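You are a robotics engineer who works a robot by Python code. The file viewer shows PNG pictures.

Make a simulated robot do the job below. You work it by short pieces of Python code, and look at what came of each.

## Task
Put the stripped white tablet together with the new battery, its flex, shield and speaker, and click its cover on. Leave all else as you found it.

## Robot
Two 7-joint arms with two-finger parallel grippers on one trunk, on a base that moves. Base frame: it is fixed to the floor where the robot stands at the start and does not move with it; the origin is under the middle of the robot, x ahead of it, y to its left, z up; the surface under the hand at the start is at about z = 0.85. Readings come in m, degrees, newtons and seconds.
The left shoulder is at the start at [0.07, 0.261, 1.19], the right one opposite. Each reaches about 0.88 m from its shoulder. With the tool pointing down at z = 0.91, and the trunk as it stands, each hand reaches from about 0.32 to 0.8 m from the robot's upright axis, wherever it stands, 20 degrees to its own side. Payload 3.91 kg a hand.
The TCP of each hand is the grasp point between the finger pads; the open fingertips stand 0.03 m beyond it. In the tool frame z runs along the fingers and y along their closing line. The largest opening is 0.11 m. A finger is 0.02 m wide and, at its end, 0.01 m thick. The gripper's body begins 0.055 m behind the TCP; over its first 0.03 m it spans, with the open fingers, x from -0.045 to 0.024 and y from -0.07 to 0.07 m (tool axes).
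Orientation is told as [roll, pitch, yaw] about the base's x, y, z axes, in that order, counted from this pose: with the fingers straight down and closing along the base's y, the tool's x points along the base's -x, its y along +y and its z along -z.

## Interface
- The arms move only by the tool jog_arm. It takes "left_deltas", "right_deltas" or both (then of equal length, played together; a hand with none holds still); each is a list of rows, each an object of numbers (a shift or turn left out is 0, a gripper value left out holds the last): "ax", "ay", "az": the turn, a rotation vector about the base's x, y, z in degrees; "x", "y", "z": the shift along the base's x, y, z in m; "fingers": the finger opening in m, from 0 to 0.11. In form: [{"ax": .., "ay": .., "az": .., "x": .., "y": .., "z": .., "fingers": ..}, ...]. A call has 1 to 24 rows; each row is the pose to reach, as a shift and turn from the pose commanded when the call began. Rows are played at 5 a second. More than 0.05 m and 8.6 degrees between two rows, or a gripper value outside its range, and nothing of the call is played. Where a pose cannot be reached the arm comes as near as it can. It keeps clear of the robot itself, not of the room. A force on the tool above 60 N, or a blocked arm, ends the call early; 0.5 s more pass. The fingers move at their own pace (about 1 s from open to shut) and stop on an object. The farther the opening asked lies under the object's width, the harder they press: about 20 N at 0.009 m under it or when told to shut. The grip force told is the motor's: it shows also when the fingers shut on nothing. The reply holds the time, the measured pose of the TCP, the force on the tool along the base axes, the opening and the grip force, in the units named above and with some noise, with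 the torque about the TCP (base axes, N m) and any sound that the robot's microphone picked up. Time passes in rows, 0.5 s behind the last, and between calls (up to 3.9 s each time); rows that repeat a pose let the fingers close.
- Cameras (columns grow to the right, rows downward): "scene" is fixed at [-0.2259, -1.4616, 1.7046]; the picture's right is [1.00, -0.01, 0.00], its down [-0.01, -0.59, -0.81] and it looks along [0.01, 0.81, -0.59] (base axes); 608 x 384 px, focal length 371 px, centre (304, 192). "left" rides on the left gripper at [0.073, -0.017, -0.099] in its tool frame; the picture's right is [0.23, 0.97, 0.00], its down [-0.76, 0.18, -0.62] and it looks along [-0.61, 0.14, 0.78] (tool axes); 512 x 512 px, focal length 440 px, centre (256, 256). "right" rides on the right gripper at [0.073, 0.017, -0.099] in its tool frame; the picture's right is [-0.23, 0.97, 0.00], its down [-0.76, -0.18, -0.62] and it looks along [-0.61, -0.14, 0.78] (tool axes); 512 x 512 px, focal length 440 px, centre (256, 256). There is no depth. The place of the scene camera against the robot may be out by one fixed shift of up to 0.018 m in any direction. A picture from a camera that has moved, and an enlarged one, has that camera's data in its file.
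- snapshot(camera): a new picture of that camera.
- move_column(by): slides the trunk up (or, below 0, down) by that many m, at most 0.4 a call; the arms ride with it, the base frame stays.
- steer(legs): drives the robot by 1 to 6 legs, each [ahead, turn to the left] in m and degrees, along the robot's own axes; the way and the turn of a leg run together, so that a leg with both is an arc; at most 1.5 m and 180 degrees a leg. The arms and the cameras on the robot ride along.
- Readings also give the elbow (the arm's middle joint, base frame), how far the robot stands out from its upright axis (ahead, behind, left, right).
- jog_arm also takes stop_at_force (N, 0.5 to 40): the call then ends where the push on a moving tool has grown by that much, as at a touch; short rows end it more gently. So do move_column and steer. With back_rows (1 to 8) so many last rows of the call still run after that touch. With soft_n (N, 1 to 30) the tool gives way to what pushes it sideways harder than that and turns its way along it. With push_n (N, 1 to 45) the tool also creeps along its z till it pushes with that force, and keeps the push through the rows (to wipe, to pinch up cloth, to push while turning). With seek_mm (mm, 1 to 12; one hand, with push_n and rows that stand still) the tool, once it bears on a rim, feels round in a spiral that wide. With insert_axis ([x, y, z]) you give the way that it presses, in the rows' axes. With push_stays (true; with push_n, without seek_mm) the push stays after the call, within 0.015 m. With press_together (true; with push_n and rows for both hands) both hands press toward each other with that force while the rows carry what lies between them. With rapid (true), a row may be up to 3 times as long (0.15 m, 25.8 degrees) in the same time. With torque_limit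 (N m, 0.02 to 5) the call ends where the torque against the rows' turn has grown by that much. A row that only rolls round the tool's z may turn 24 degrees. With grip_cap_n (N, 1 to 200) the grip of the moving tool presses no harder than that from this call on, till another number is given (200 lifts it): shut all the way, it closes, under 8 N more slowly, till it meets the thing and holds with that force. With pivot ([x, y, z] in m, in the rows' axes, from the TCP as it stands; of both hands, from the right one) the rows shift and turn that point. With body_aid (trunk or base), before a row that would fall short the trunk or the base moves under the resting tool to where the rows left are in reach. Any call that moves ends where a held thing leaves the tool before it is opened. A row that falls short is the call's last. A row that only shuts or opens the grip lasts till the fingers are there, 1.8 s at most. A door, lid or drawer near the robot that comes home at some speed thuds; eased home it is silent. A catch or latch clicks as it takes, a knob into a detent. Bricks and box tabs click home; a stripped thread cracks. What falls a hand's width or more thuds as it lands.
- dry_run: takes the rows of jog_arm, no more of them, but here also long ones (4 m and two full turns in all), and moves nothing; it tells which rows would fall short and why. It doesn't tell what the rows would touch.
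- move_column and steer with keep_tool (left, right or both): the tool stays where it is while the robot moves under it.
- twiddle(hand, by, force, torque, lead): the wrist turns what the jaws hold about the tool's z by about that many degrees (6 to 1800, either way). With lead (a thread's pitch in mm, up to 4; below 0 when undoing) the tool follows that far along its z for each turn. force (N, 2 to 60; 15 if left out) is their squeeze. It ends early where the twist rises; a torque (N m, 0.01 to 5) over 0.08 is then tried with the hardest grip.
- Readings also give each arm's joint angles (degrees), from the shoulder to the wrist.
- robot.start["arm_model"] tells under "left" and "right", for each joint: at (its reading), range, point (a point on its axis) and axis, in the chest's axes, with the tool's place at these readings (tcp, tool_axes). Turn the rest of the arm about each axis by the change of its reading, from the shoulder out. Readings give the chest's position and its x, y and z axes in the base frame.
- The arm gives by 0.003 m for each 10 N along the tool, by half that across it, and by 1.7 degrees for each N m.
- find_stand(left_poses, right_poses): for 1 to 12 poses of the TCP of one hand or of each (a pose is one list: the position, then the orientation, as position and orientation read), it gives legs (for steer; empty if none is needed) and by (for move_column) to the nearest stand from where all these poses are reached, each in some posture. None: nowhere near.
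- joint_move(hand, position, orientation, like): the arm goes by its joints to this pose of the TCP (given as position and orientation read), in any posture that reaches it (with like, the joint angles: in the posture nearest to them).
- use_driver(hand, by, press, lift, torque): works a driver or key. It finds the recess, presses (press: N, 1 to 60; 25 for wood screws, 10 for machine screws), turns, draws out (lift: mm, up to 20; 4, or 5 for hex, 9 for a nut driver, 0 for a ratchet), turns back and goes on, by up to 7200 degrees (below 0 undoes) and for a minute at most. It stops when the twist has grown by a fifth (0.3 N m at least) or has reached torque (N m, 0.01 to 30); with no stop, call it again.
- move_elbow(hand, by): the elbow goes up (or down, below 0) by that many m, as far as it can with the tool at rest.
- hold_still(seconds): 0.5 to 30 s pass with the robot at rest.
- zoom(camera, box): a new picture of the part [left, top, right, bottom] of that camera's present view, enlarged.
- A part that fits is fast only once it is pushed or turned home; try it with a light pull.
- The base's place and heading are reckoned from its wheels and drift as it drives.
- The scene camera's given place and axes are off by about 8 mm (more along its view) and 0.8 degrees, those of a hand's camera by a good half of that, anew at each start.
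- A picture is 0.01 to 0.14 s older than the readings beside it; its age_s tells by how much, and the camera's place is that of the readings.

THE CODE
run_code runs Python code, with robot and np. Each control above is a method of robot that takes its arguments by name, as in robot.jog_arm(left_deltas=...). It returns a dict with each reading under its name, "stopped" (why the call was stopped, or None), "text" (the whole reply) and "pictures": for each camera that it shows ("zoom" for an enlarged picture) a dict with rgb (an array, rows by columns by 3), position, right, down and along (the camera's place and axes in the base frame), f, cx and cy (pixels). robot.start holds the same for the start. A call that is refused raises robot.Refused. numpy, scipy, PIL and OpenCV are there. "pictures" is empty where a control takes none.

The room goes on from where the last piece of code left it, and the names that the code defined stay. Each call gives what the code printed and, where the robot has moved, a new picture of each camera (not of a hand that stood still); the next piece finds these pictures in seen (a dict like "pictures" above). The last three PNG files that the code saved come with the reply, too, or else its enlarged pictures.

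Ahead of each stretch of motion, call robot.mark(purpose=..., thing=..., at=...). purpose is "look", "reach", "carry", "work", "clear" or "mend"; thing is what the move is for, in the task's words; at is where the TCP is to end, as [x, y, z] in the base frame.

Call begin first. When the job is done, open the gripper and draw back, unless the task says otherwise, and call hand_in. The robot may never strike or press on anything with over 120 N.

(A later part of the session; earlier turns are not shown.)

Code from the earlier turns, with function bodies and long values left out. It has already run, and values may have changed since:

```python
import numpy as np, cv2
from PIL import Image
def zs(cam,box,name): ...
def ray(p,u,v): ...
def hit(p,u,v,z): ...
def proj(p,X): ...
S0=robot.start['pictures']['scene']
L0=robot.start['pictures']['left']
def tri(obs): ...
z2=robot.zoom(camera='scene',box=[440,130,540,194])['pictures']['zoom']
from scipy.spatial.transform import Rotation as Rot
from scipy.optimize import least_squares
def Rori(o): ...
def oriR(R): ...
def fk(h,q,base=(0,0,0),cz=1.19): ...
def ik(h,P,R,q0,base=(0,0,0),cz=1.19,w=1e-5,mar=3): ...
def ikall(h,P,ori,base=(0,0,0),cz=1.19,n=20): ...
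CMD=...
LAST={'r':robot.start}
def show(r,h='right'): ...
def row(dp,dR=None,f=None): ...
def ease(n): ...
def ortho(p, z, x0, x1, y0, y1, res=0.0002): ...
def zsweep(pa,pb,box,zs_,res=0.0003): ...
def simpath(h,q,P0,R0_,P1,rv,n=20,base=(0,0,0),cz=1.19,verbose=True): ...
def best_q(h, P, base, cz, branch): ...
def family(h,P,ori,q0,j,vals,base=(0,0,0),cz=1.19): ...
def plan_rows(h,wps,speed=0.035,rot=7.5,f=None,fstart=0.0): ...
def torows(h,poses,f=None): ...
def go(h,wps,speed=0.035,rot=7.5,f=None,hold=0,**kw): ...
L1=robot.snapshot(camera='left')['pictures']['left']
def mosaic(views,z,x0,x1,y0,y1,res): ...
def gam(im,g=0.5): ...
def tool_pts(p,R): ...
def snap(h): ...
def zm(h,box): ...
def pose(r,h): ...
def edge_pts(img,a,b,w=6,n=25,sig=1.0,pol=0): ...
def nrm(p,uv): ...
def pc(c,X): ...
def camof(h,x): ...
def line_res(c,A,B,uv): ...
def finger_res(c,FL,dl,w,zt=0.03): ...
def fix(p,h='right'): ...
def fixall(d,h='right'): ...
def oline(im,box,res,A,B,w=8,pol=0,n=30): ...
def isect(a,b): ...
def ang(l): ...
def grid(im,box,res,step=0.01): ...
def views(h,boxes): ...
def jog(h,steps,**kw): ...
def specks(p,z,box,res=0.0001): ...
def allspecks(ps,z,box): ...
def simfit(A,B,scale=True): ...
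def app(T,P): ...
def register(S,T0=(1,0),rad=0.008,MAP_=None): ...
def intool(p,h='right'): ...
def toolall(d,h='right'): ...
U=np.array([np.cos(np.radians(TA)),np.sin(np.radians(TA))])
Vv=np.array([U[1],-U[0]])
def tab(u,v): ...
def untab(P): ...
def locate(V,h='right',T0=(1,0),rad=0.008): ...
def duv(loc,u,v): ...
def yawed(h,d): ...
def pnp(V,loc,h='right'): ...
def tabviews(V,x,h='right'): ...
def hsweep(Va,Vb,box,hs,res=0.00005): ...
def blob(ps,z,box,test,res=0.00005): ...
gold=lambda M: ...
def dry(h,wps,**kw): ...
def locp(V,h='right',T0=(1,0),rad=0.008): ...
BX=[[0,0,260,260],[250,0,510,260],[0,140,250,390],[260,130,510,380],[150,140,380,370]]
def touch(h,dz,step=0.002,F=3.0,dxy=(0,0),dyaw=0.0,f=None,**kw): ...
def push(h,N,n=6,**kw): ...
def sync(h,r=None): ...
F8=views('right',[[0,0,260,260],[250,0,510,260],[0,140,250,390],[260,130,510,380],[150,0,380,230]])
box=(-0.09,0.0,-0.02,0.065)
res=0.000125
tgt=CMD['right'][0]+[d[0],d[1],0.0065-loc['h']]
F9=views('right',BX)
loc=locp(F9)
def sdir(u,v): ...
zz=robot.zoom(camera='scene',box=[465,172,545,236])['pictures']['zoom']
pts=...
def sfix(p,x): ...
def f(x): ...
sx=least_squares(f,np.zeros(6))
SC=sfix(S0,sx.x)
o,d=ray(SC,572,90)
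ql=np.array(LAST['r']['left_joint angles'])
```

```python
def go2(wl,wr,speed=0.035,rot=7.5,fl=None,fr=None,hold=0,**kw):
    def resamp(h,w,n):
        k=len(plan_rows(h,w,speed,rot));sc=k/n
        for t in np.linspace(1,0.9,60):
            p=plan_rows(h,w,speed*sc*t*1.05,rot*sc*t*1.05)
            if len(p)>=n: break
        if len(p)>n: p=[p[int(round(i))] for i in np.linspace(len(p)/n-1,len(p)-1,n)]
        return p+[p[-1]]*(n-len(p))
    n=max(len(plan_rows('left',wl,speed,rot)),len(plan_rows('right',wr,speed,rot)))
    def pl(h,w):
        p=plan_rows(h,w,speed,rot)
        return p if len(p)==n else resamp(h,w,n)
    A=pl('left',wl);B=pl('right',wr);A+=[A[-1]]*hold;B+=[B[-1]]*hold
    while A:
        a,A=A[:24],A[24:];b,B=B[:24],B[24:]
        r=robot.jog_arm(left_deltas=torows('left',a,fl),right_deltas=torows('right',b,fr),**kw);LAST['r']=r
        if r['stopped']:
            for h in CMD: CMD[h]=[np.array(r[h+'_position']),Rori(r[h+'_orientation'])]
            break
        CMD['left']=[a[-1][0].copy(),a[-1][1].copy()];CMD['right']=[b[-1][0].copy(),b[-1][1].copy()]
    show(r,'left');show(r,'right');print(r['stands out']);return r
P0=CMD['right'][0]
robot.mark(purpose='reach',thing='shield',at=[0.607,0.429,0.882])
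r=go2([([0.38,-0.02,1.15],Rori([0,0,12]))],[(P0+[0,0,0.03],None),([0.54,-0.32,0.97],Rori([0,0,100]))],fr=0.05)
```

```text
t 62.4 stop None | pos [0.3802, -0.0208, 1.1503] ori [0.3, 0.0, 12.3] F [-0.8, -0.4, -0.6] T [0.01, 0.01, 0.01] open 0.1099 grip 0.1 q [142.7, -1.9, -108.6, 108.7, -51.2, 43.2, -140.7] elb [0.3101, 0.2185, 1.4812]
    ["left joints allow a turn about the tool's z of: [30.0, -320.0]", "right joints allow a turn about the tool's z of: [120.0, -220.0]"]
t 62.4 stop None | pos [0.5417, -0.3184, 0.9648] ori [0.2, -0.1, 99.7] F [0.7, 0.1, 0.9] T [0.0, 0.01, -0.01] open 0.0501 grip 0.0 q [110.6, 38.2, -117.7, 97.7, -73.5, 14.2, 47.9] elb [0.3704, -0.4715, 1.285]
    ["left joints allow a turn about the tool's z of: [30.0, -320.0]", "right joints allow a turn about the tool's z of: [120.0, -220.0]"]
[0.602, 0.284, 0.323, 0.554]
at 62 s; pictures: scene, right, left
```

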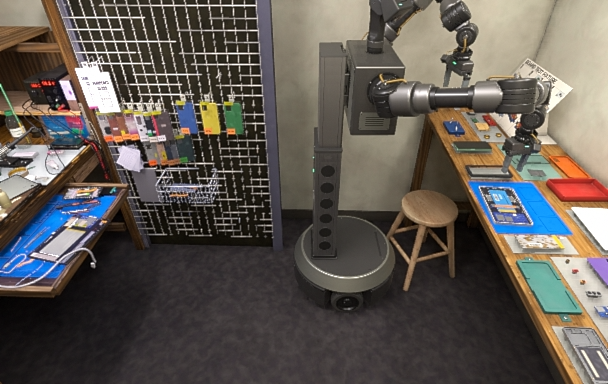

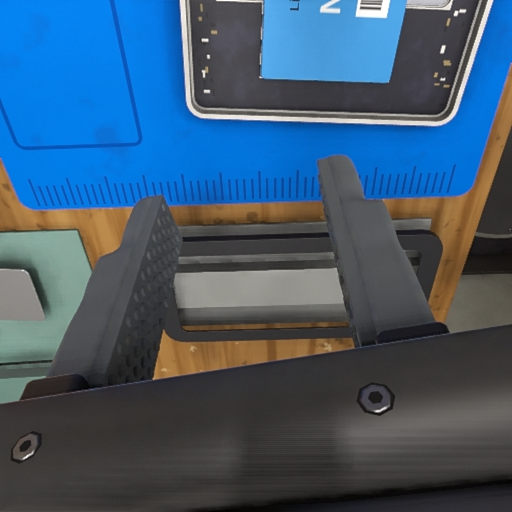

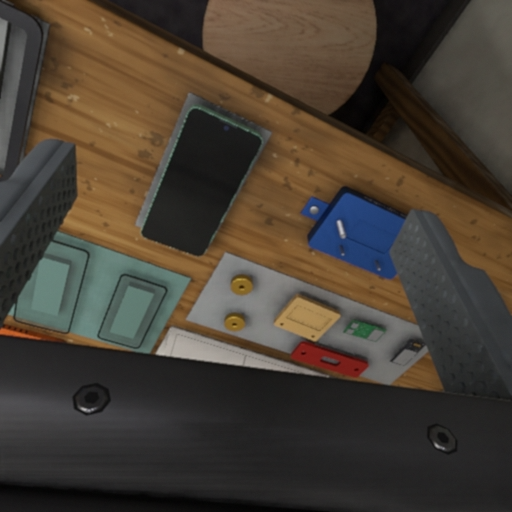

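```python
G1=views('right',[[175,0,335,160],[320,0,480,160]]);lg=locp(G1);TG1=tabviews(G1,lg['x'])
box=(0.03,0.095,-0.07,0.07);res=0.000125
Image.fromarray(gam(grid(mosaic(TG1,0.0,*box,res),box,res),0.6)).save('z0.png')
LV={0.11:dict(full=snap('left'),a=zm('left',[10,125,110,225]),b=zm('left',[375,195,475,295]))}
r=robot.steer(legs=[[0,56]]);LAST['r']=r;show(r);show(r,'left');print(r['robot x, y, heading'],r['stands out'])
for h in CMD: CMD[h]=[np.array(r[h+'_position']),Rori([0,0,r[h+'_orientation'][2]])]
```

```text
n 16 rms 0.02 floor z 0.8550 | TCP u 82.79 v 34.61 tip over floor 79.51 yaw 15.88 tilt [ 0.1825 -0.0895]
pnp u 82.78 v 34.50 tip 79.53 ori [ 0.1407 -0.0699 15.8677] res 0.11
t 65.5 stop None | pos [0.5653, 0.2804, 0.9638] ori [-0.1, 0.1, 156.6] F [-0.9, 0.9, -0.9] T [0.01, 0.03, -0.01] open 0.0501 grip 0.1 q [110.6, 38.4, -117.6, 98.1, -73.5, 13.7, 47.9] elb [0.5973, 0.0507, 1.2856]
t 65.5 stop None | pos [0.2249, 0.3071, 1.1504] ori [0.3, -0.1, 69.1] F [-0.1, -0.3, 0.0] T [0.0, 0.02, 0.02] open 0.1099 grip 0.0 q [142.6, -1.9, -108.6, 108.8, -51.2, 43.1, -140.6] elb [-0.0138, 0.3792, 1.4836]
[-0.0006, 0.002, 56.5] [0.601, 0.284, 0.323, 0.555]
at 65 s; pictures: scene, right, left, z0.png
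```

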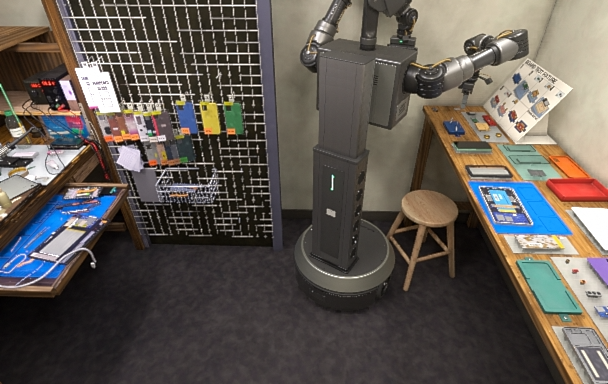

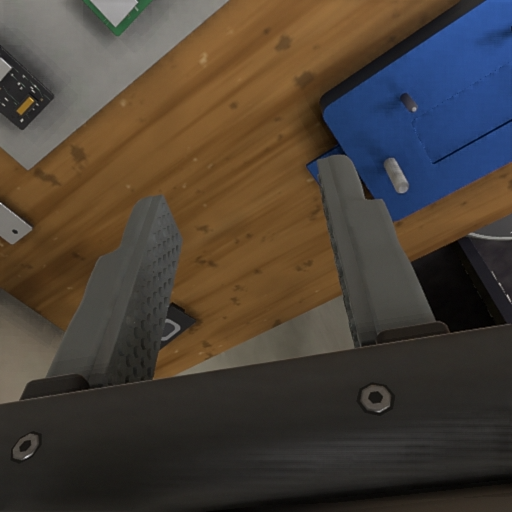

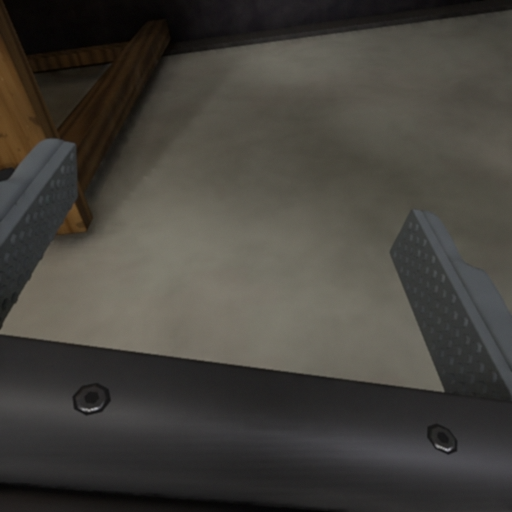

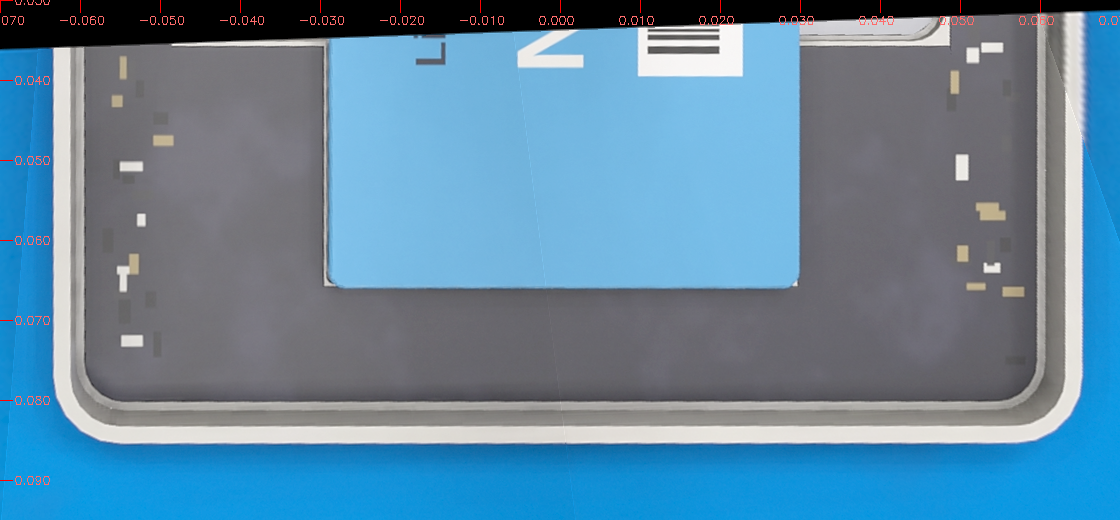

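```python
p=fix(snap('right'));print('hole',hit(p,15,231.5,0.8535),'speaker corner',hit(p,196,318,0.854))
pl=snap('left');print('wall foot',hit(pl,200,50,0),hit(pl,500,12,0))
h0=hit(p,15,231.5,0.8535);SH=h0[:2]+[0.011,0]
wps=[([SH[0],SH[1]-0.01,0.945],Rori([0,0,95])),([SH[0],SH[1]-0.003,0.915],Rori([0,0,89.5]))]
dry('right',wps+[([SH[0],SH[1],0.878],None)])
```

```text
hole [0.5917 0.4284 0.8535] speaker corner [0.4762 0.3928 0.854 ]
wall foot [0.3964 0.5138 0.    ] [-0.3729  0.5289  0.    ]
every row is in reach
at 65 s; pictures: scene
```

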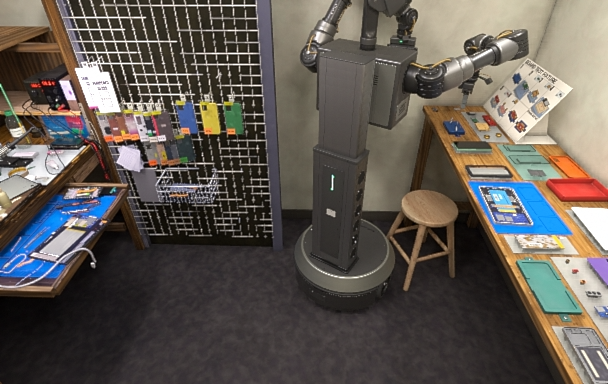

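```python
r=go('right',wps,speed=0.03,f=0.046)
H1=views('right',[[170,110,330,270]]);q=fix(H1['full']);print(q['Pt'],oriR(q['Rt']),r['stands out'])
box=(SH[0]-0.035,SH[0]+0.035,SH[1]-0.025,SH[1]+0.025);res=0.0001
Image.fromarray(grid(mosaic(fixall(H1),0.853,*box,res),box,res)).save('z0.png');Image.fromarray(H1[0]['rgb']).save('z1.png')
```

```text
t 68.7 stop None | pos [0.6002, 0.4251, 0.9159] ori [0.0, -0.2, 89.7] F [-0.7, -0.4, -0.2] T [-0.01, 0.0, 0.0] open 0.0465 grip 0.1 q [96.2, 11.4, -119.9, 39.7, -75.5, 25.7, 87.1] elb [0.5048, 0.2048, 1.2159]
    ["right joints allow a turn about the tool's z of: [90.0, -280.0]"]
[0.6007 0.4247 0.9158] [ 0.0108 -0.1519 89.7591] [0.736, 0.284, 0.323, 0.389]
at 69 s; pictures: scene, right, z0.png, z1.png
```

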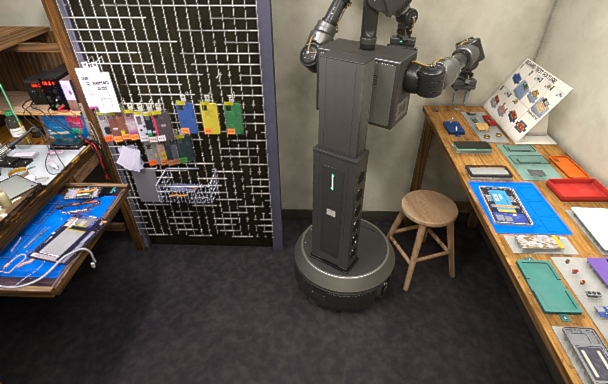

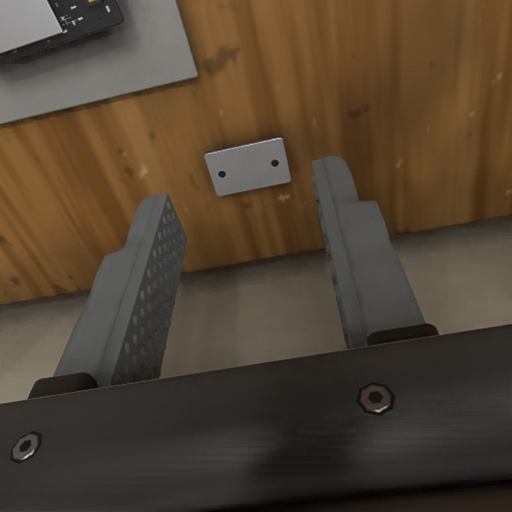

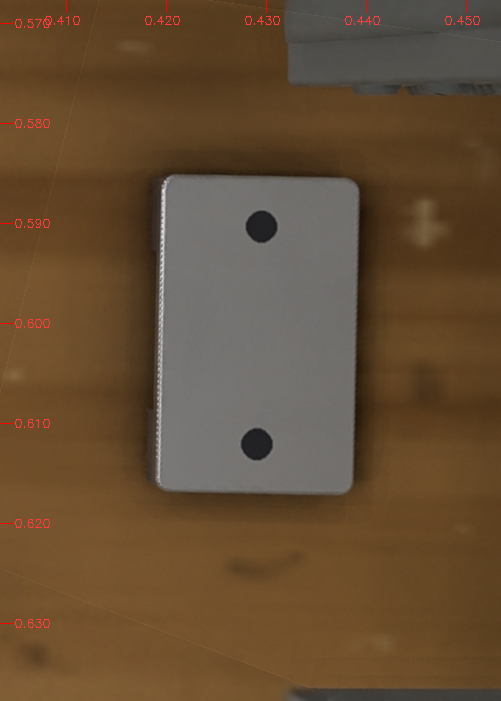

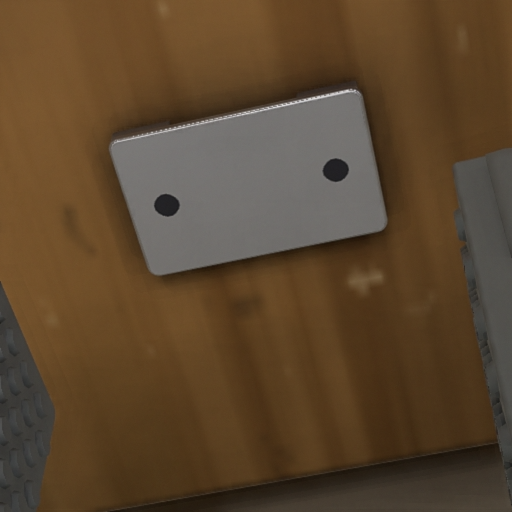

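```python
d=np.array([0.6012,0.4303])-q['Pt'][:2];T_=CMD['right'][0][:2]+d
robot.mark(purpose='reach',thing='shield',at=[T_[0],T_[1],0.881])
r=go('right',[([T_[0],T_[1],0.896],yawed('right',88.7-oriR(q['Rt'])[2])),([T_[0],T_[1],0.886],None)],speed=0.012,f=0.044)
r=touch('right',-0.011,step=0.0012,F=2.5)
H2=views('right',[[170,130,330,290]])
box=(-0.025,0.025,-0.035,0.035);res=0.0001
Image.fromarray(grid(mosaic(toolall(H2),-0.0265,*box,res),box,res)).save('z0.png');Image.fromarray(H2[0]['rgb']).save('z1.png')
```

```text
t 70.0 stop None | pos [0.6024, 0.4305, 0.8878] ori [0.1, -0.1, 88.7] F [-0.5, -0.4, -0.3] T [0.02, -0.01, 0.0] open 0.044 grip 0.0 q [92.5, 8.7, -123.5, 34.2, -71.9, 28.4, 87.5] elb [0.4888, 0.2124, 1.1951]
    ["right joints allow a turn about the tool's z of: [100.0, -280.0]"]
t 72.3 stop stopped in row 9 (right hand): the force on the tool changed by as much as was asked; the commanded pose now lies on the row's line, as far along as the tool got | pos [0.6027, 0.4305, 0.8801] ori [0.1, -0.1, 88.7] F [0.0, -1.6, 0.6] T [-0.02, -0.01, -0.02] open 0.044 grip 0.0 q [91.7, 8.5, -123.6, 33.5, -71.4, 28.3, 87.4] elb [0.488, 0.2153, 1.1881]
    ["right joints allow a turn about the tool's z of: [100.0, -280.0]", "stopped in row 9 (right hand): the force on the tool changed by as much as was asked; the commanded pose now lies on the row's line, as far along as the tool got"]
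at 72 s; pictures: scene, right, z0.png, z1.png
```

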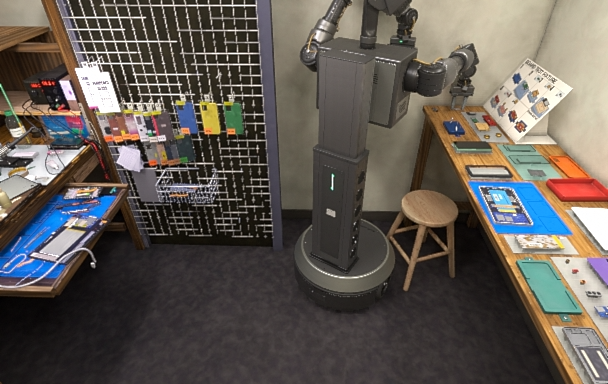

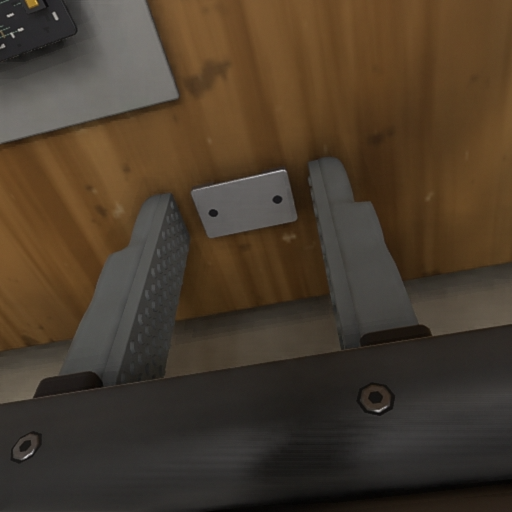

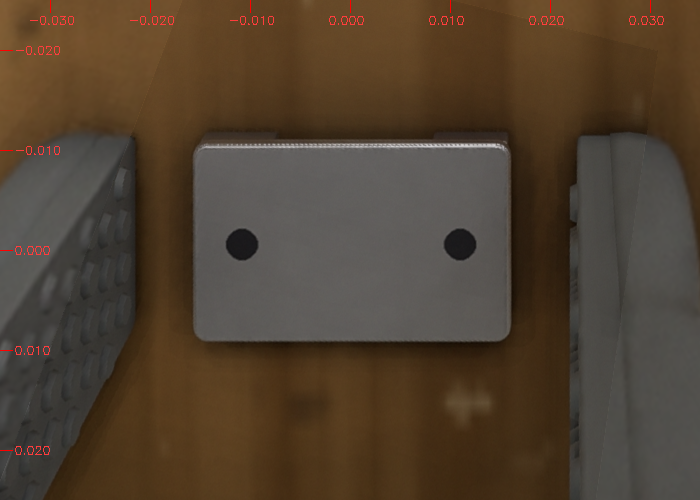

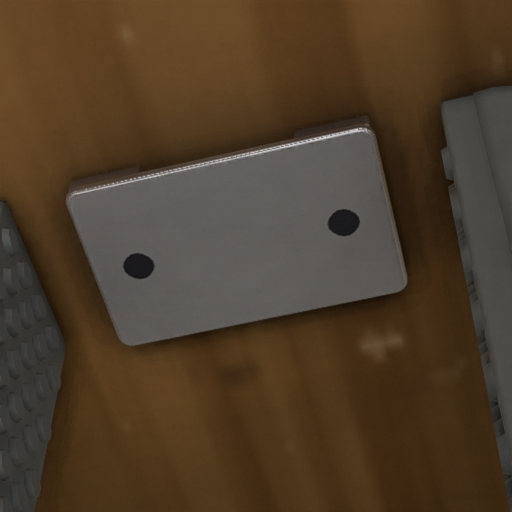

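```python
r=jog('right',[([0,0.0005,0.0005],0.035),([0,0.0005,0.0005],0.02),([0,0.0005,0.0005],0.02),([0,0.0005,0.0005],0.02)],grip_cap_n=16)
H3=views('right',[[170,130,330,290]])
Image.fromarray(grid(mosaic(toolall(H3),-0.027,*box,res),box,res)).save('z0.png')
P0=CMD['right'][0];PS=tab(-0.077,0.018)
wps=[(P0+[0,-0.002,0.02],None),(P0+[0,-0.03,0.07],None),([0.61,0.15,0.955],None),([0.61,-0.15,0.955],None),([PS[0]+0.01,PS[1]+0.04,0.935],Rori([0,0,84])),([PS[0],PS[1],0.91],None)]
dry('right',wps+[([PS[0],PS[1],0.884],None)])
dry('right',wps+[([0.52,-0.43,0.94],Rori([0,0,90])),([0.61,-0.15,0.955],Rori([0,0,125])),([0.58,0.15,0.955],Rori([0,0,160])),([0.485,0.41,0.93],Rori([0,0,188])),([0.485,0.418,0.88],None)])
```

```text
t 74.5 stop None | pos [0.6025, 0.4306, 0.8811] ori [0.1, -0.1, 88.7] F [0.0, 0.6, 0.0] T [0.02, -0.01, -0.02] open 0.0311 grip 16.2 q [91.6, 8.4, -123.6, 33.5, -71.4, 28.3, 87.4] elb [0.4883, 0.2172, 1.1906]
    ["right joints allow a turn about the tool's z of: [100.0, -280.0]"]
right hand would fall short: row 11, 12, 13, 14, 15, 16, 17, 18, 19, 20, 21, 22 (row 11: joint 3, 5 at its end (1 is at the shoulder); short by 0.053 m and 0.0 degrees; another posture of the arm reaches the last pose; with body_aid the robot looks for a place from which the rows are in reach)
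right hand would fall short: row 6, 7, 8, 9, 10, 11, 12, 13, 14, 15 (row 6: joint 3, 5 at its end (1 is at the shoulder); short by 0.024 m and 0.0 degrees; another posture of the arm reaches the last pose; with body_aid the robot looks for a place from which the rows are in reach)
at 74 s; pictures: scene, right, z0.png
```

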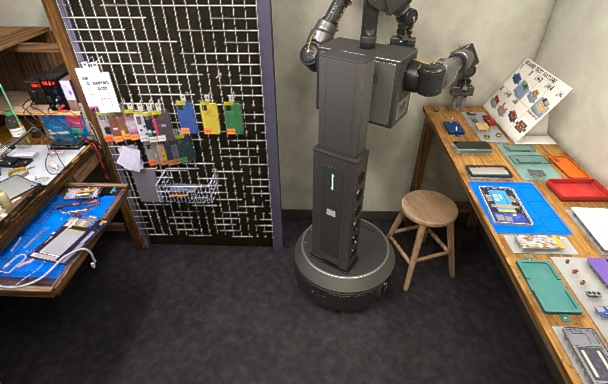

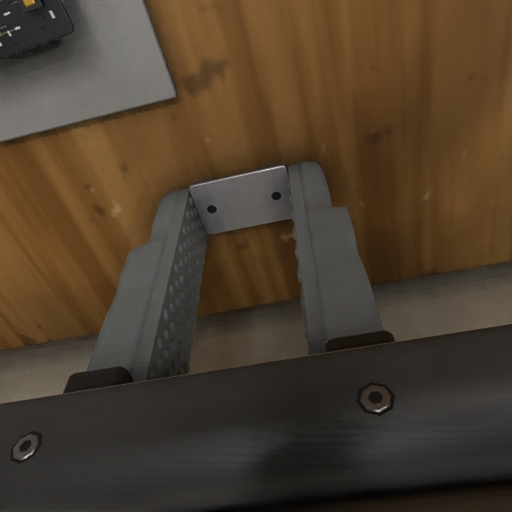

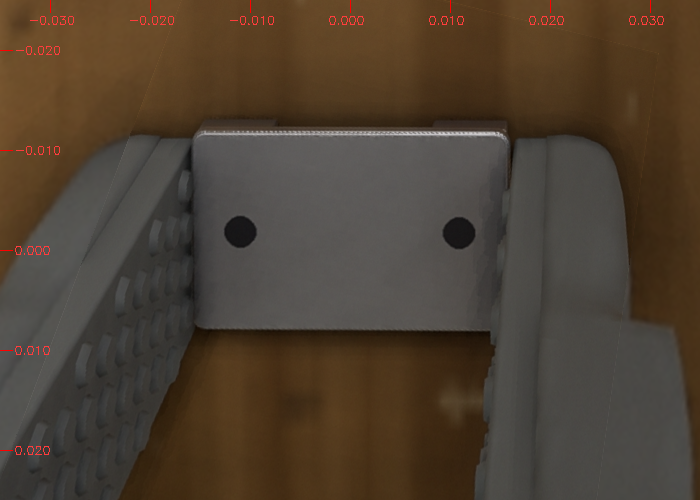

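```python
def route(dz,zc,xm):
    a=[(P0+[0,-0.01,0.01],None),([0.605,0.33,zc-dz],None),([xm,0.1,zc-dz],None),([xm,-0.15,zc-dz],None),([PS[0]+0.02,PS[1]+0.04,0.925-dz],Rori([0,0,84])),([PS[0],PS[1],0.884-dz],None)]
    return a
for dz in (0,0.06,0.12):
    for xm in (0.58,0.66):
        print(dz,xm,end=' ');dry('right',route(dz,0.925,xm))
```

```text
0 0.58 right hand would fall short: row 10, 11, 12, 13, 14, 15, 16, 17, 18, 19, 20 (row 10: joint 3, 5 at its end (1 is at the shoulder); short by 0.042 m and 0.0 degrees; another posture of the arm reaches the last pose; with body_aid the robot looks for a place from which the rows are in reach)
0 0.66 right hand would fall short: row 10, 11, 12, 13, 14, 15, 16, 17, 18, 19, 20, 21 (row 10: joint 3, 5 at its end (1 is at the shoulder); short by 0.016 m and 0.0 degrees; another posture of the arm reaches the last pose; with body_aid the robot looks for a place from which the rows are in reach)
0.06 0.58 every row is in reach
0.06 0.66 every row is in reach
0.12 0.58 every row is in reach
0.12 0.66 every row is in reach
at 74 s; pictures: scene
```

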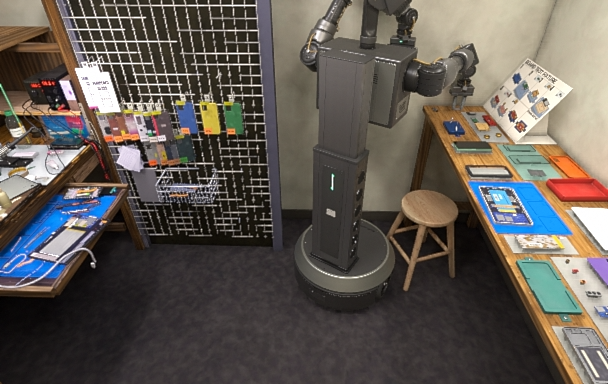

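```python
def dryl(h,wps):
    P0,R=CMD[h];poses=[]
    for P,Rw in wps: R=R if Rw is None else Rw;poses.append((np.array(P,float),R))
    print(robot.dry_run(**{h+'_deltas':torows(h,poses)})['text'][:260])
for dz in (0.07,0.10,0.13):
    z=lambda v:v-dz
    w=[(P0+[0,-0.02,0.0],None),([0.605,0.30,z(0.935)],None),([0.6,0.1,z(0.93)],None),([0.6,-0.15,z(0.93)],None),([PS[0],PS[1],z(0.92)],Rori([0,0,84])),([PS[0],PS[1],z(0.884)],None),([PS[0],PS[1],z(0.92)],None),
       ([0.6,-0.15,z(0.93)],Rori([0,0,125])),([0.6,0.1,z(0.93)],Rori([0,0,155])),([0.58,0.3,z(0.935)],Rori([0,0,175])),([0.485,0.418,z(0.92)],Rori([0,0,188])),([0.485,0.418,z(0.878)],None),([0.485,0.418,z(0.92)],None),
       ([0.58,0.3,z(0.935)],Rori([0,0,200])),([0.6,0.1,z(0.93)],Rori([0,0,220])),([0.6,-0.15,z(0.93)],Rori([0,0,245])),([0.509,-0.33,z(0.92)],Rori([0,0,264])),([0.509,-0.33,z(0.884)],None)]
    print(dz,end=' ');dryl('right',w)
```

```text
0.07 every row is in reach
0.1 every row is in reach
0.13 every row is in reach
at 74 s; pictures: scene
```

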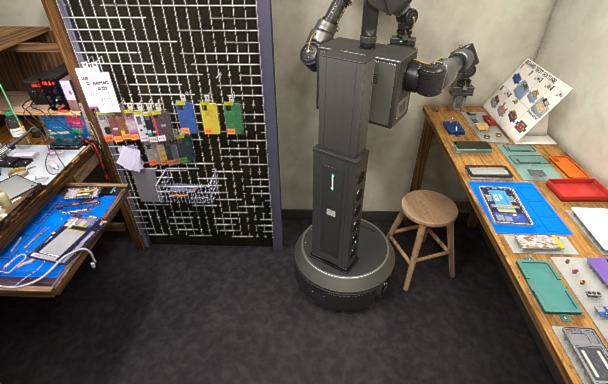

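```python
robot.mark(purpose='carry',thing='shield',at=[PS[0],PS[1],0.887])
r=robot.move_column(by=0.09);LAST['r']=r;show(r);print(r['chest position'])
for h in CMD: sync(h)
wps=[([0.605,0.30,0.94],None),([0.6,0.1,0.932],None),([0.6,-0.15,0.93],None),([PS[0]+0.015,PS[1]+0.05,0.925],Rori([0,0,84.5])),([PS[0],PS[1],0.91],Rori([0,0,84]))]
poses=plan_rows('right',wps,speed=0.04);print(len(poses));t=robot.dry_run(right_deltas=torows('right',poses[:24]))['text'];print(t)
if t.startswith('every'):
    r=go('right',wps,speed=0.04)
    H4=views('right',BX+[[170,130,330,290]]);loc=locp(H4,rad=0.015)
```

```text
t 76.2 stop None | pos [0.6028, 0.4312, 0.9684] ori [0.2, 0.0, 88.7] F [-0.5, -0.2, 0.4] T [0.01, 0.01, 0.02] open 0.0311 grip 15.9 q [91.5, 8.2, -123.6, 33.1, -71.5, 28.4, 87.3] elb [0.4867, 0.2183, 1.2787]
[0.0018, 0.0014, 1.2851]
24
every row is in reach
t 81.5 stop None | pos [0.512, -0.4776, 0.9113] ori [0.0, 0.2, 84.3] F [0.2, -0.6, 0.2] T [0.02, 0.02, -0.01] open 0.0311 grip 15.8 q [80.1, 140.8, -121.4, 93.9, -52.0, 5.1, 15.1] elb [0.3227, -0.4563, 1.3202]
    ["right joints allow a turn about the tool's z of: [160.0, -220.0]"]
n 28 rms 0.04 floor z 0.8543 | TCP u -85.71 v 15.06 tip over floor 25.61 yaw -0.30 tilt [-0.1277  0.1446]
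pnp u -85.72 v 15.06 tip 25.51 ori [-0.1258  0.1022 -0.3044] res 0.3
at 81 s; pictures: scene, right, left, 331_zoom.png, 332_zoom.png, 333_zoom.png
```

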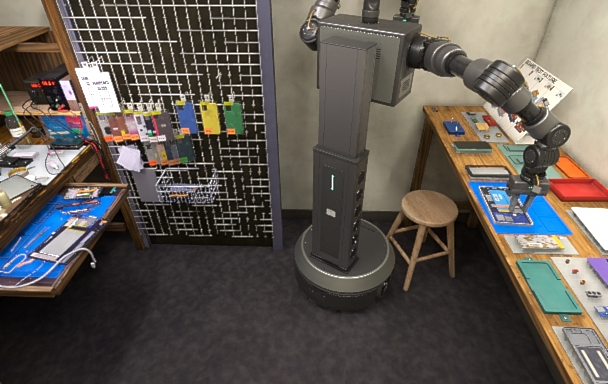

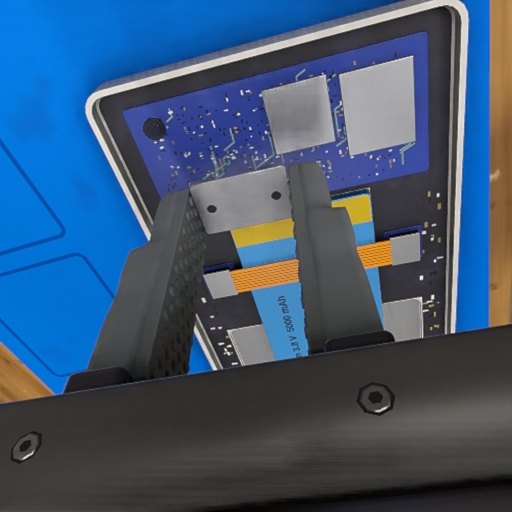

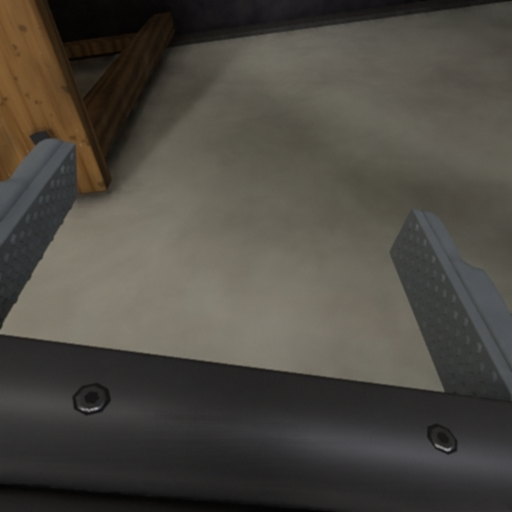

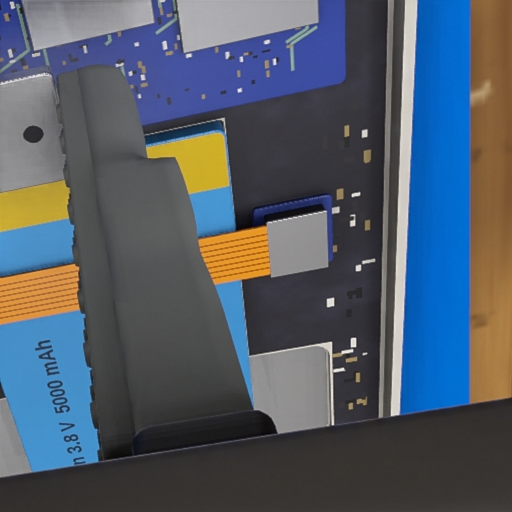

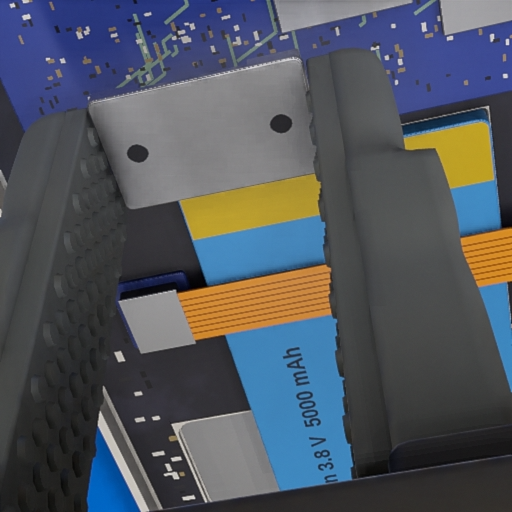

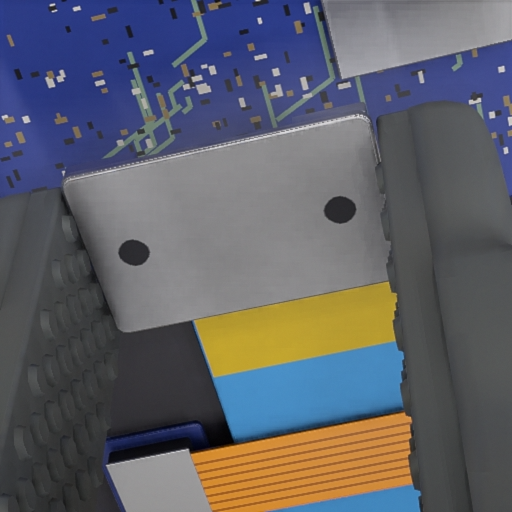

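```python
def holes(V,z):
    out=[]
    for y in (-0.011,0.011):
        box=(-0.0055,0.003,y-0.003,y+0.003);res=0.00003
        M=cv2.cvtColor(mosaic(toolall(V),z,*box,res),cv2.COLOR_RGB2GRAY).astype(float);th=(M.min()+np.median(M))/2
        I,J=np.nonzero(M<th);out.append([(box[0]+I.mean()*res)*1e3,(box[2]+J.mean()*res)*1e3])
    out=np.array(out);print(z,out.mean(0),'spacing',np.linalg.norm(out[1]-out[0]).round(3),'yaw',np.degrees(np.arctan2(-(out[1,0]-out[0,0]),out[1,1]-out[0,1])).round(2));return out
for V in (H2,H3,H4):
    for z in (-0.0265,-0.0272,-0.028): holes(V,z)
```

```text
-0.0265 [-0.5946  0.0626] spacing 21.82 yaw 0.01
-0.0272 [-0.171  -0.0605] spacing 21.949 yaw 0.01
-0.028 [ 0.3088 -0.2014] spacing 22.086 yaw 0.01
-0.0265 [-2.0902  0.0155] spacing 21.799 yaw -0.32
-0.0272 [-1.6798 -0.1082] spacing 21.923 yaw -0.32
-0.028 [-1.2057 -0.2492] spacing 22.061 yaw -0.32
-0.0265 [-2.224   0.0445] spacing 21.771 yaw -0.34
-0.0272 [-1.8104 -0.0785] spacing 21.894 yaw -0.34
-0.028 [-1.3399 -0.2192] spacing 22.037 yaw -0.34
at 81 s; pictures: none, as the robot has not moved
```

```python
d=duv(loc,-0.0763,0.0179);T0=loc['T']
r=go('right',[(CMD['right'][0]+[d[0],d[1],0.012-loc['h']],yawed('right',0.3-loc['yaw'])),(CMD['right'][0]+[d[0],d[1],0.0045-loc['h']],None)],speed=0.007,hold=1)
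H5=views('right',BX+[[170,130,330,290]]);loc=locp(H5,T0=T0)
Image.fromarray(H5[5]['rgb']).save('z0.png')
```

```text
t 82.6 stop None | pos [0.5141, -0.4669, 0.8919] ori [0.0, 0.1, 84.8] F [0.4, 0.5, -0.4] T [0.03, 0.01, 0.0] open 0.0311 grip 15.9 q [82.9, 139.5, -124.3, 93.5, -50.9, 3.1, 15.4] elb [0.3335, -0.452, 1.3033]
    ["right joints allow a turn about the tool's z of: [160.0, -220.0]"]
n 23 rms 0.07 floor z 0.8555 | TCP u -75.02 v 17.62 tip over floor 5.08 yaw 0.27 tilt [-0.0616 -0.0175]
pnp u -74.99 v 17.57 tip 5.13 ori [-0.098   0.0198  0.2471] res 0.45
at 83 s; pictures: scene, right, z0.png
```

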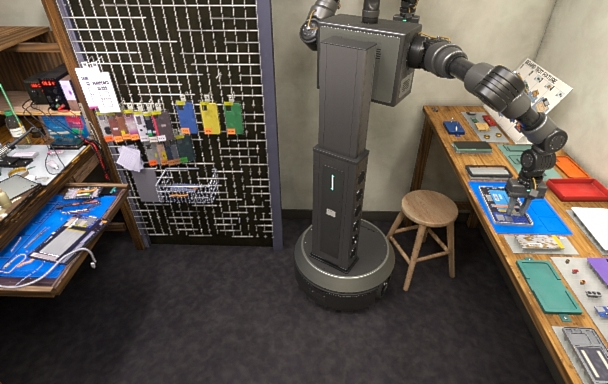

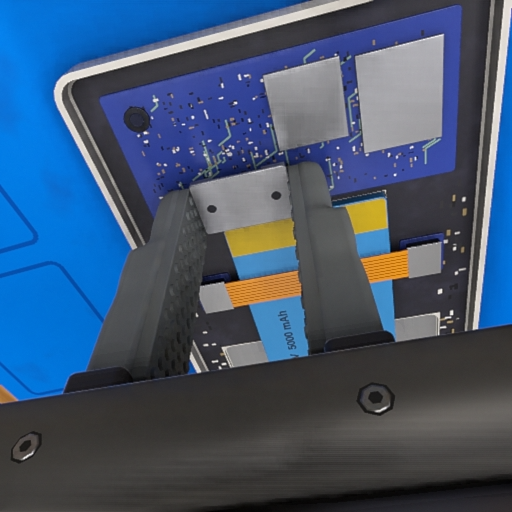

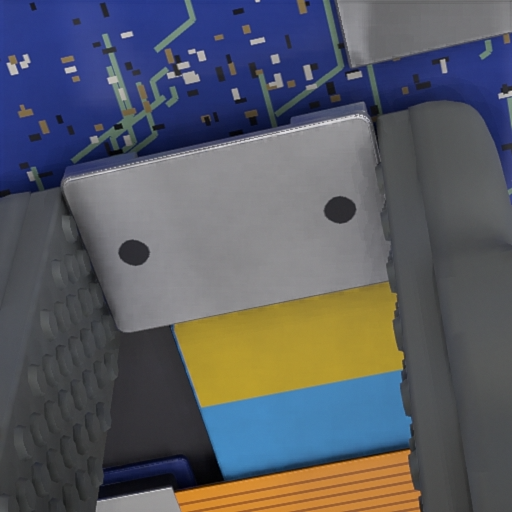

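```python
d=duv(loc,-0.0764,0.0179);T0=loc['T']
r=touch('right',-0.009,step=0.0007,F=3,dxy=d)
H6=views('right',BX+[[170,130,330,290]]);loc=locp(H6,T0=T0);holes(H6,-0.0273)
Image.fromarray(H6[5]['rgb']).save('z0.png')
```

```text
t 84.3 stop stopped in row 6 (right hand): the force on the tool changed by as much as was asked; the commanded pose now lies on the row's line, as far along as the tool got | pos [0.5138, -0.4677, 0.8895] ori [0.0, 0.1, 84.8] F [-0.5, 0.6, 0.7] T [0.0, 0.0, 0.03] open 0.0311 grip 16.1 q [83.2, 139.4, -124.7, 93.1, -50.7, 3.1, 15.1] elb [0.331, -0.4553, 1.3012]
    ["right joints allow a turn about the tool's z of: [160.0, -220.0]", "stopped in row 6 (right hand): the force on the tool changed by as much as was asked; the commanded pose now lies on the row's line, as far along as the tool got"]
n 19 rms 0.05 floor z 0.8543 | TCP u -75.95 v 16.92 tip over floor 3.05 yaw 0.18 tilt [-0.1431  0.0873]
pnp u -75.96 v 17.12 tip 3.14 ori [-0.0392  0.1426  0.2752] res 0.38
-0.0273 [-1.7515 -0.0991] spacing 21.909 yaw -0.34
at 84 s; pictures: scene, z0.png
```

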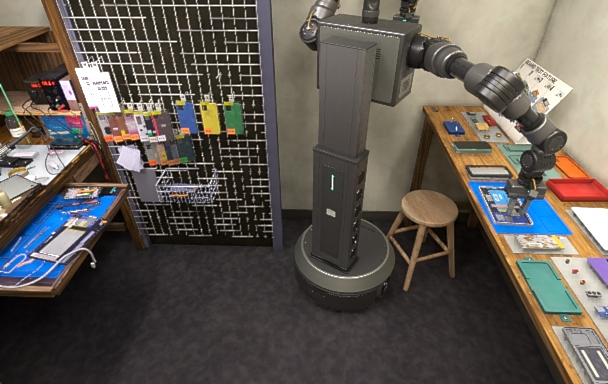

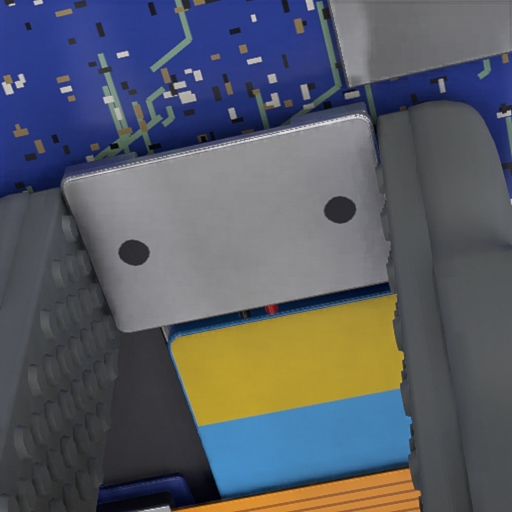

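```python
d=duv(loc,-0.0772,0.0179);T0=loc['T']
robot.mark(purpose='mend',thing='shield',at=(CMD['right'][0]+[d[0],d[1],-0.0015]).tolist())
r=jog('right',[([0,0,0.0008],None),([d[0],d[1],0.0008],None)])
r=touch('right',-0.007,step=0.0007,F=3)
H7=views('right',BX+[[170,130,330,290]]);loc=locp(H7,T0=T0);holes(H7,-0.0273)
Image.fromarray(H7[5]['rgb']).save('z0.png')
```

```text
t 85.1 stop None | pos [0.5149, -0.471, 0.8892] ori [0.0, 0.1, 84.8] F [-0.2, 0.3, -0.5] T [0.0, 0.02, 0.02] open 0.0311 grip 16.0 q [83.0, 139.4, -124.7, 92.6, -50.6, 3.5, 14.8] elb [0.3324, -0.4537, 1.3034]
    ["right joints allow a turn about the tool's z of: [160.0, -220.0]"]
t 86.4 stop stopped in row 4 (right hand): the force on the tool changed by as much as was asked; the commanded pose now lies on the row's line, as far along as the tool got | pos [0.5142, -0.4688, 0.8891] ori [0.0, 0.1, 84.8] F [-0.3, -0.1, 1.0] T [0.02, 0.0, -0.02] open 0.0311 grip 15.8 q [83.1, 139.3, -124.8, 92.7, -50.6, 3.4, 14.9] elb [0.3273, -0.4536, 1.3011]
    ["right joints allow a turn about the tool's z of: [160.0, -220.0]", "stopped in row 4 (right hand): the force on the tool changed by as much as was asked; the commanded pose now lies on the row's line, as far along as the tool got"]
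n 20 rms 0.06 floor z 0.8553 | TCP u -77.59 v 17.67 tip over floor 2.87 yaw 0.15 tilt [-0.1075 -0.0318]
pnp u -77.54 v 17.93 tip 3.15 ori [0.0022 0.1406 0.2882] res 0.4
-0.0273 [-1.7517 -0.0992] spacing 21.909 yaw -0.34
at 86 s; pictures: scene, z0.png
```

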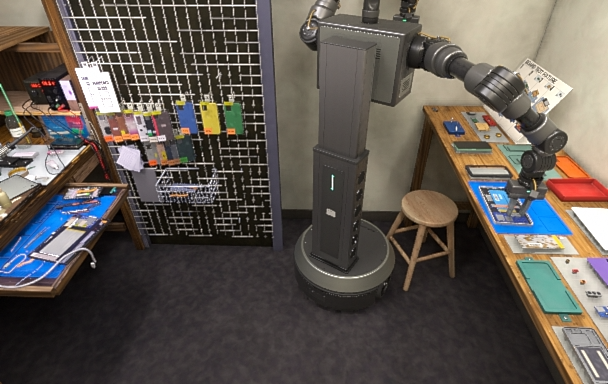

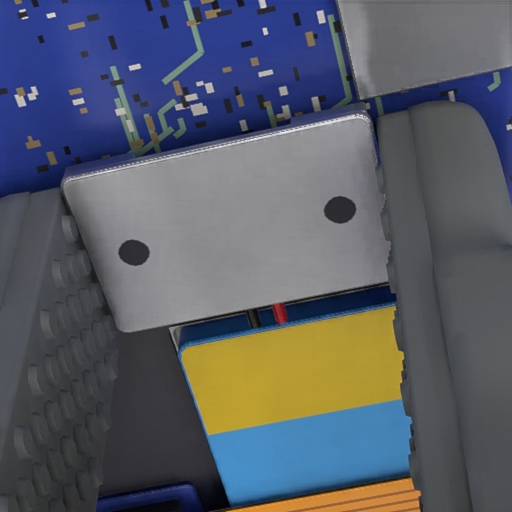

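```python
robot.mark(purpose='work',thing='shield',at=(CMD['right'][0]-[0,0,0.001]).tolist())
T0=loc['T'];r=push('right',12,n=8);sync('right')
H8=views('right',BX+[[170,130,330,290]]);loc=locp(H8,T0=T0);holes(H8,-0.0273)
def cop(r,h='right',z=-0.03):
    F=np.array(r[h+'_force']);M=np.array(r[h+'_ft_torque'])
    x=(z*F[0]-M[1])/F[2];y=(M[0]+z*F[1])/F[2];print('contact point from TCP, world mm',round(x*1e3,1),round(y*1e3,1),'u,v',round((x*U[0]+y*U[1])*1e3,1),round((x*Vv[0]+y*Vv[1])*1e3,1))
cop(r)
Image.fromarray(H8[5]['rgb']).save('z0.png')
```

```text
t 88.2 stop None | pos [0.5142, -0.4687, 0.8889] ori [0.2, 0.2, 84.8] F [0.5, 0.5, 11.7] T [-0.05, 0.18, -0.02] open 0.0311 grip 15.7 q [83.2, 139.0, -125.0, 92.4, -50.7, 3.4, 15.0] elb [0.3286, -0.4544, 1.3001]
    ["right joints allow a turn about the tool's z of: [160.0, -210.0]"]
n 20 rms 0.08 floor z 0.8538 | TCP u -77.43 v 17.96 tip over floor 3.01 yaw 0.25 tilt [0.1113 0.3536]
pnp u -77.42 v 17.95 tip 2.94 ori [0.1189 0.3239 0.2517] res 0.46
-0.0273 [-1.7486 -0.0998] spacing 21.91 yaw -0.35
contact point from TCP, world mm -16.7 -5.6 u,v -7.3 -16.0
at 88 s; pictures: scene, z0.png
```

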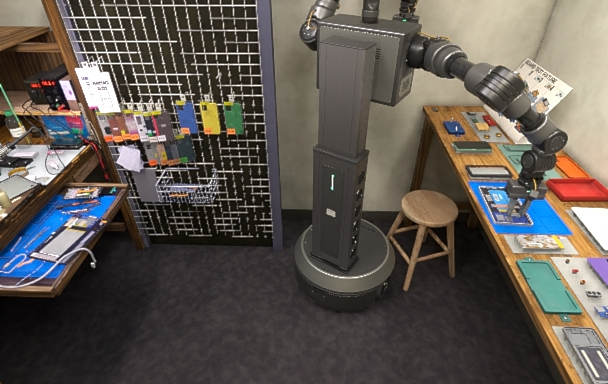

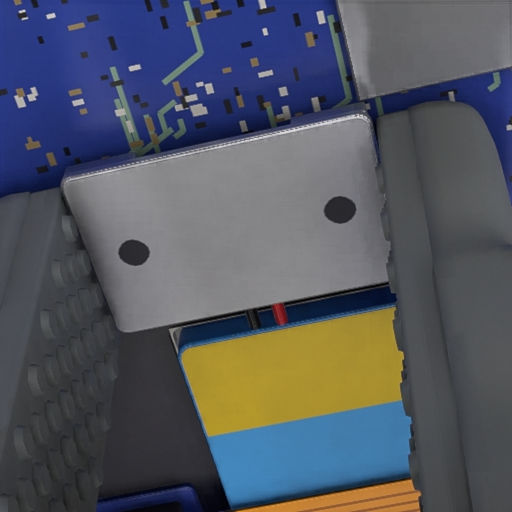

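```python
d=duv(loc,-0.0765,0.0182);T0=loc['T'];print(d)
robot.mark(purpose='mend',thing='shield',at=(CMD['right'][0]+[d[0],d[1],-0.0015]).tolist())
r=robot.jog_arm(right_deltas=[row([d[0]*s,d[1]*s,0]) for s in (0,0,0.25,0.5,0.75,1,1,1,1,1)],push_n=3);LAST['r']=r;show(r);sync('right');cop(r)
H9=views('right',BX+[[170,130,330,290]]);loc=locp(H9,T0=T0);holes(H9,-0.0273)
Image.fromarray(H9[5]['rgb']).save('z0.png')
```

```text
[0.0003 0.0009]
t 90.5 stop None | pos [0.5141, -0.4685, 0.889] ori [0.1, 0.3, 85.0] F [0.0, -1.5, 3.5] T [-0.04, 0.06, 0.03] open 0.0311 grip 16.2 q [83.1, 139.2, -124.9, 92.8, -50.5, 3.2, 15.1] elb [0.3324, -0.4548, 1.3027]
    ["right joints allow a turn about the tool's z of: [160.0, -220.0]"]
contact point from TCP, world mm -17.1 1.4 u,v -0.4 -17.2
n 20 rms 0.07 floor z 0.8538 | TCP u -77.22 v 17.77 tip over floor 3.14 yaw 0.27 tilt [-0.0245  0.319 ]
pnp u -77.22 v 17.83 tip 3.06 ori [0.0044 0.2692 0.2998] res 0.47
-0.0273 [-1.7508 -0.1004] spacing 21.91 yaw -0.35
at 90 s; pictures: scene, z0.png
```

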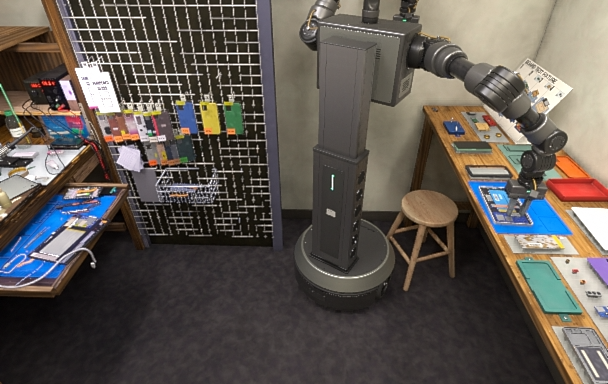

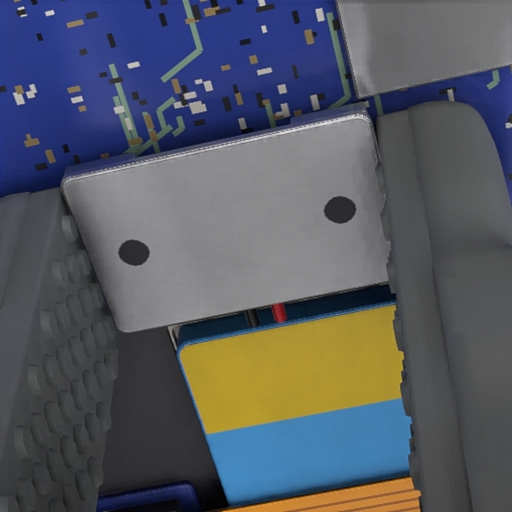

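```python
d=duv(loc,-0.0764,0.0182);T0=loc['T'];print(d)
r=jog('right',[([0,0,0.0012],None),([d[0]*0.6,d[1]*0.6,0.0012],None)])
r=touch('right',-0.007,step=0.0007,F=3);sync('right')
H10=views('right',BX+[[170,130,330,290]]);loc=locp(H10,T0=T0);holes(H10,-0.0273)
Image.fromarray(H10[5]['rgb']).save('z0.png')
```

```text
[0.0005 0.0008]
t 91.1 stop None | pos [0.5152, -0.4675, 0.8891] ori [-0.1, 0.1, 84.9] F [-0.6, -0.4, 0.6] T [0.01, -0.01, 0.01] open 0.0311 grip 16.0 q [82.9, 139.3, -124.6, 93.2, -50.6, 3.2, 15.3] elb [0.3315, -0.4576, 1.3017]
    ["right joints allow a turn about the tool's z of: [160.0, -220.0]"]
t 92.4 stop stopped in row 4 (right hand): the force on the tool changed by as much as was asked; the commanded pose now lies on the row's line, as far along as the tool got | pos [0.5157, -0.467, 0.8881] ori [-0.1, 0.1, 84.8] F [-0.1, 1.0, 0.6] T [0.01, 0.01, 0.01] open 0.0311 grip 16.3 q [83.0, 139.2, -124.8, 93.0, -50.5, 3.2, 15.3] elb [0.3319, -0.4542, 1.3009]
    ["right joints allow a turn about the tool's z of: [160.0, -220.0]", "stopped in row 4 (right hand): the force on the tool changed by as much as was asked; the commanded pose now lies on the row's line, as far along as the tool got"]
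n 20 rms 0.09 floor z 0.8555 | TCP u -75.95 v 18.06 tip over floor 2.97 yaw 0.16 tilt [-0.134   0.0056]
pnp u -75.88 v 18.32 tip 3.14 ori [-0.0155  0.136   0.302 ] res 0.57
-0.0273 [-1.7522 -0.0992] spacing 21.909 yaw -0.34
at 92 s; pictures: scene, z0.png
```

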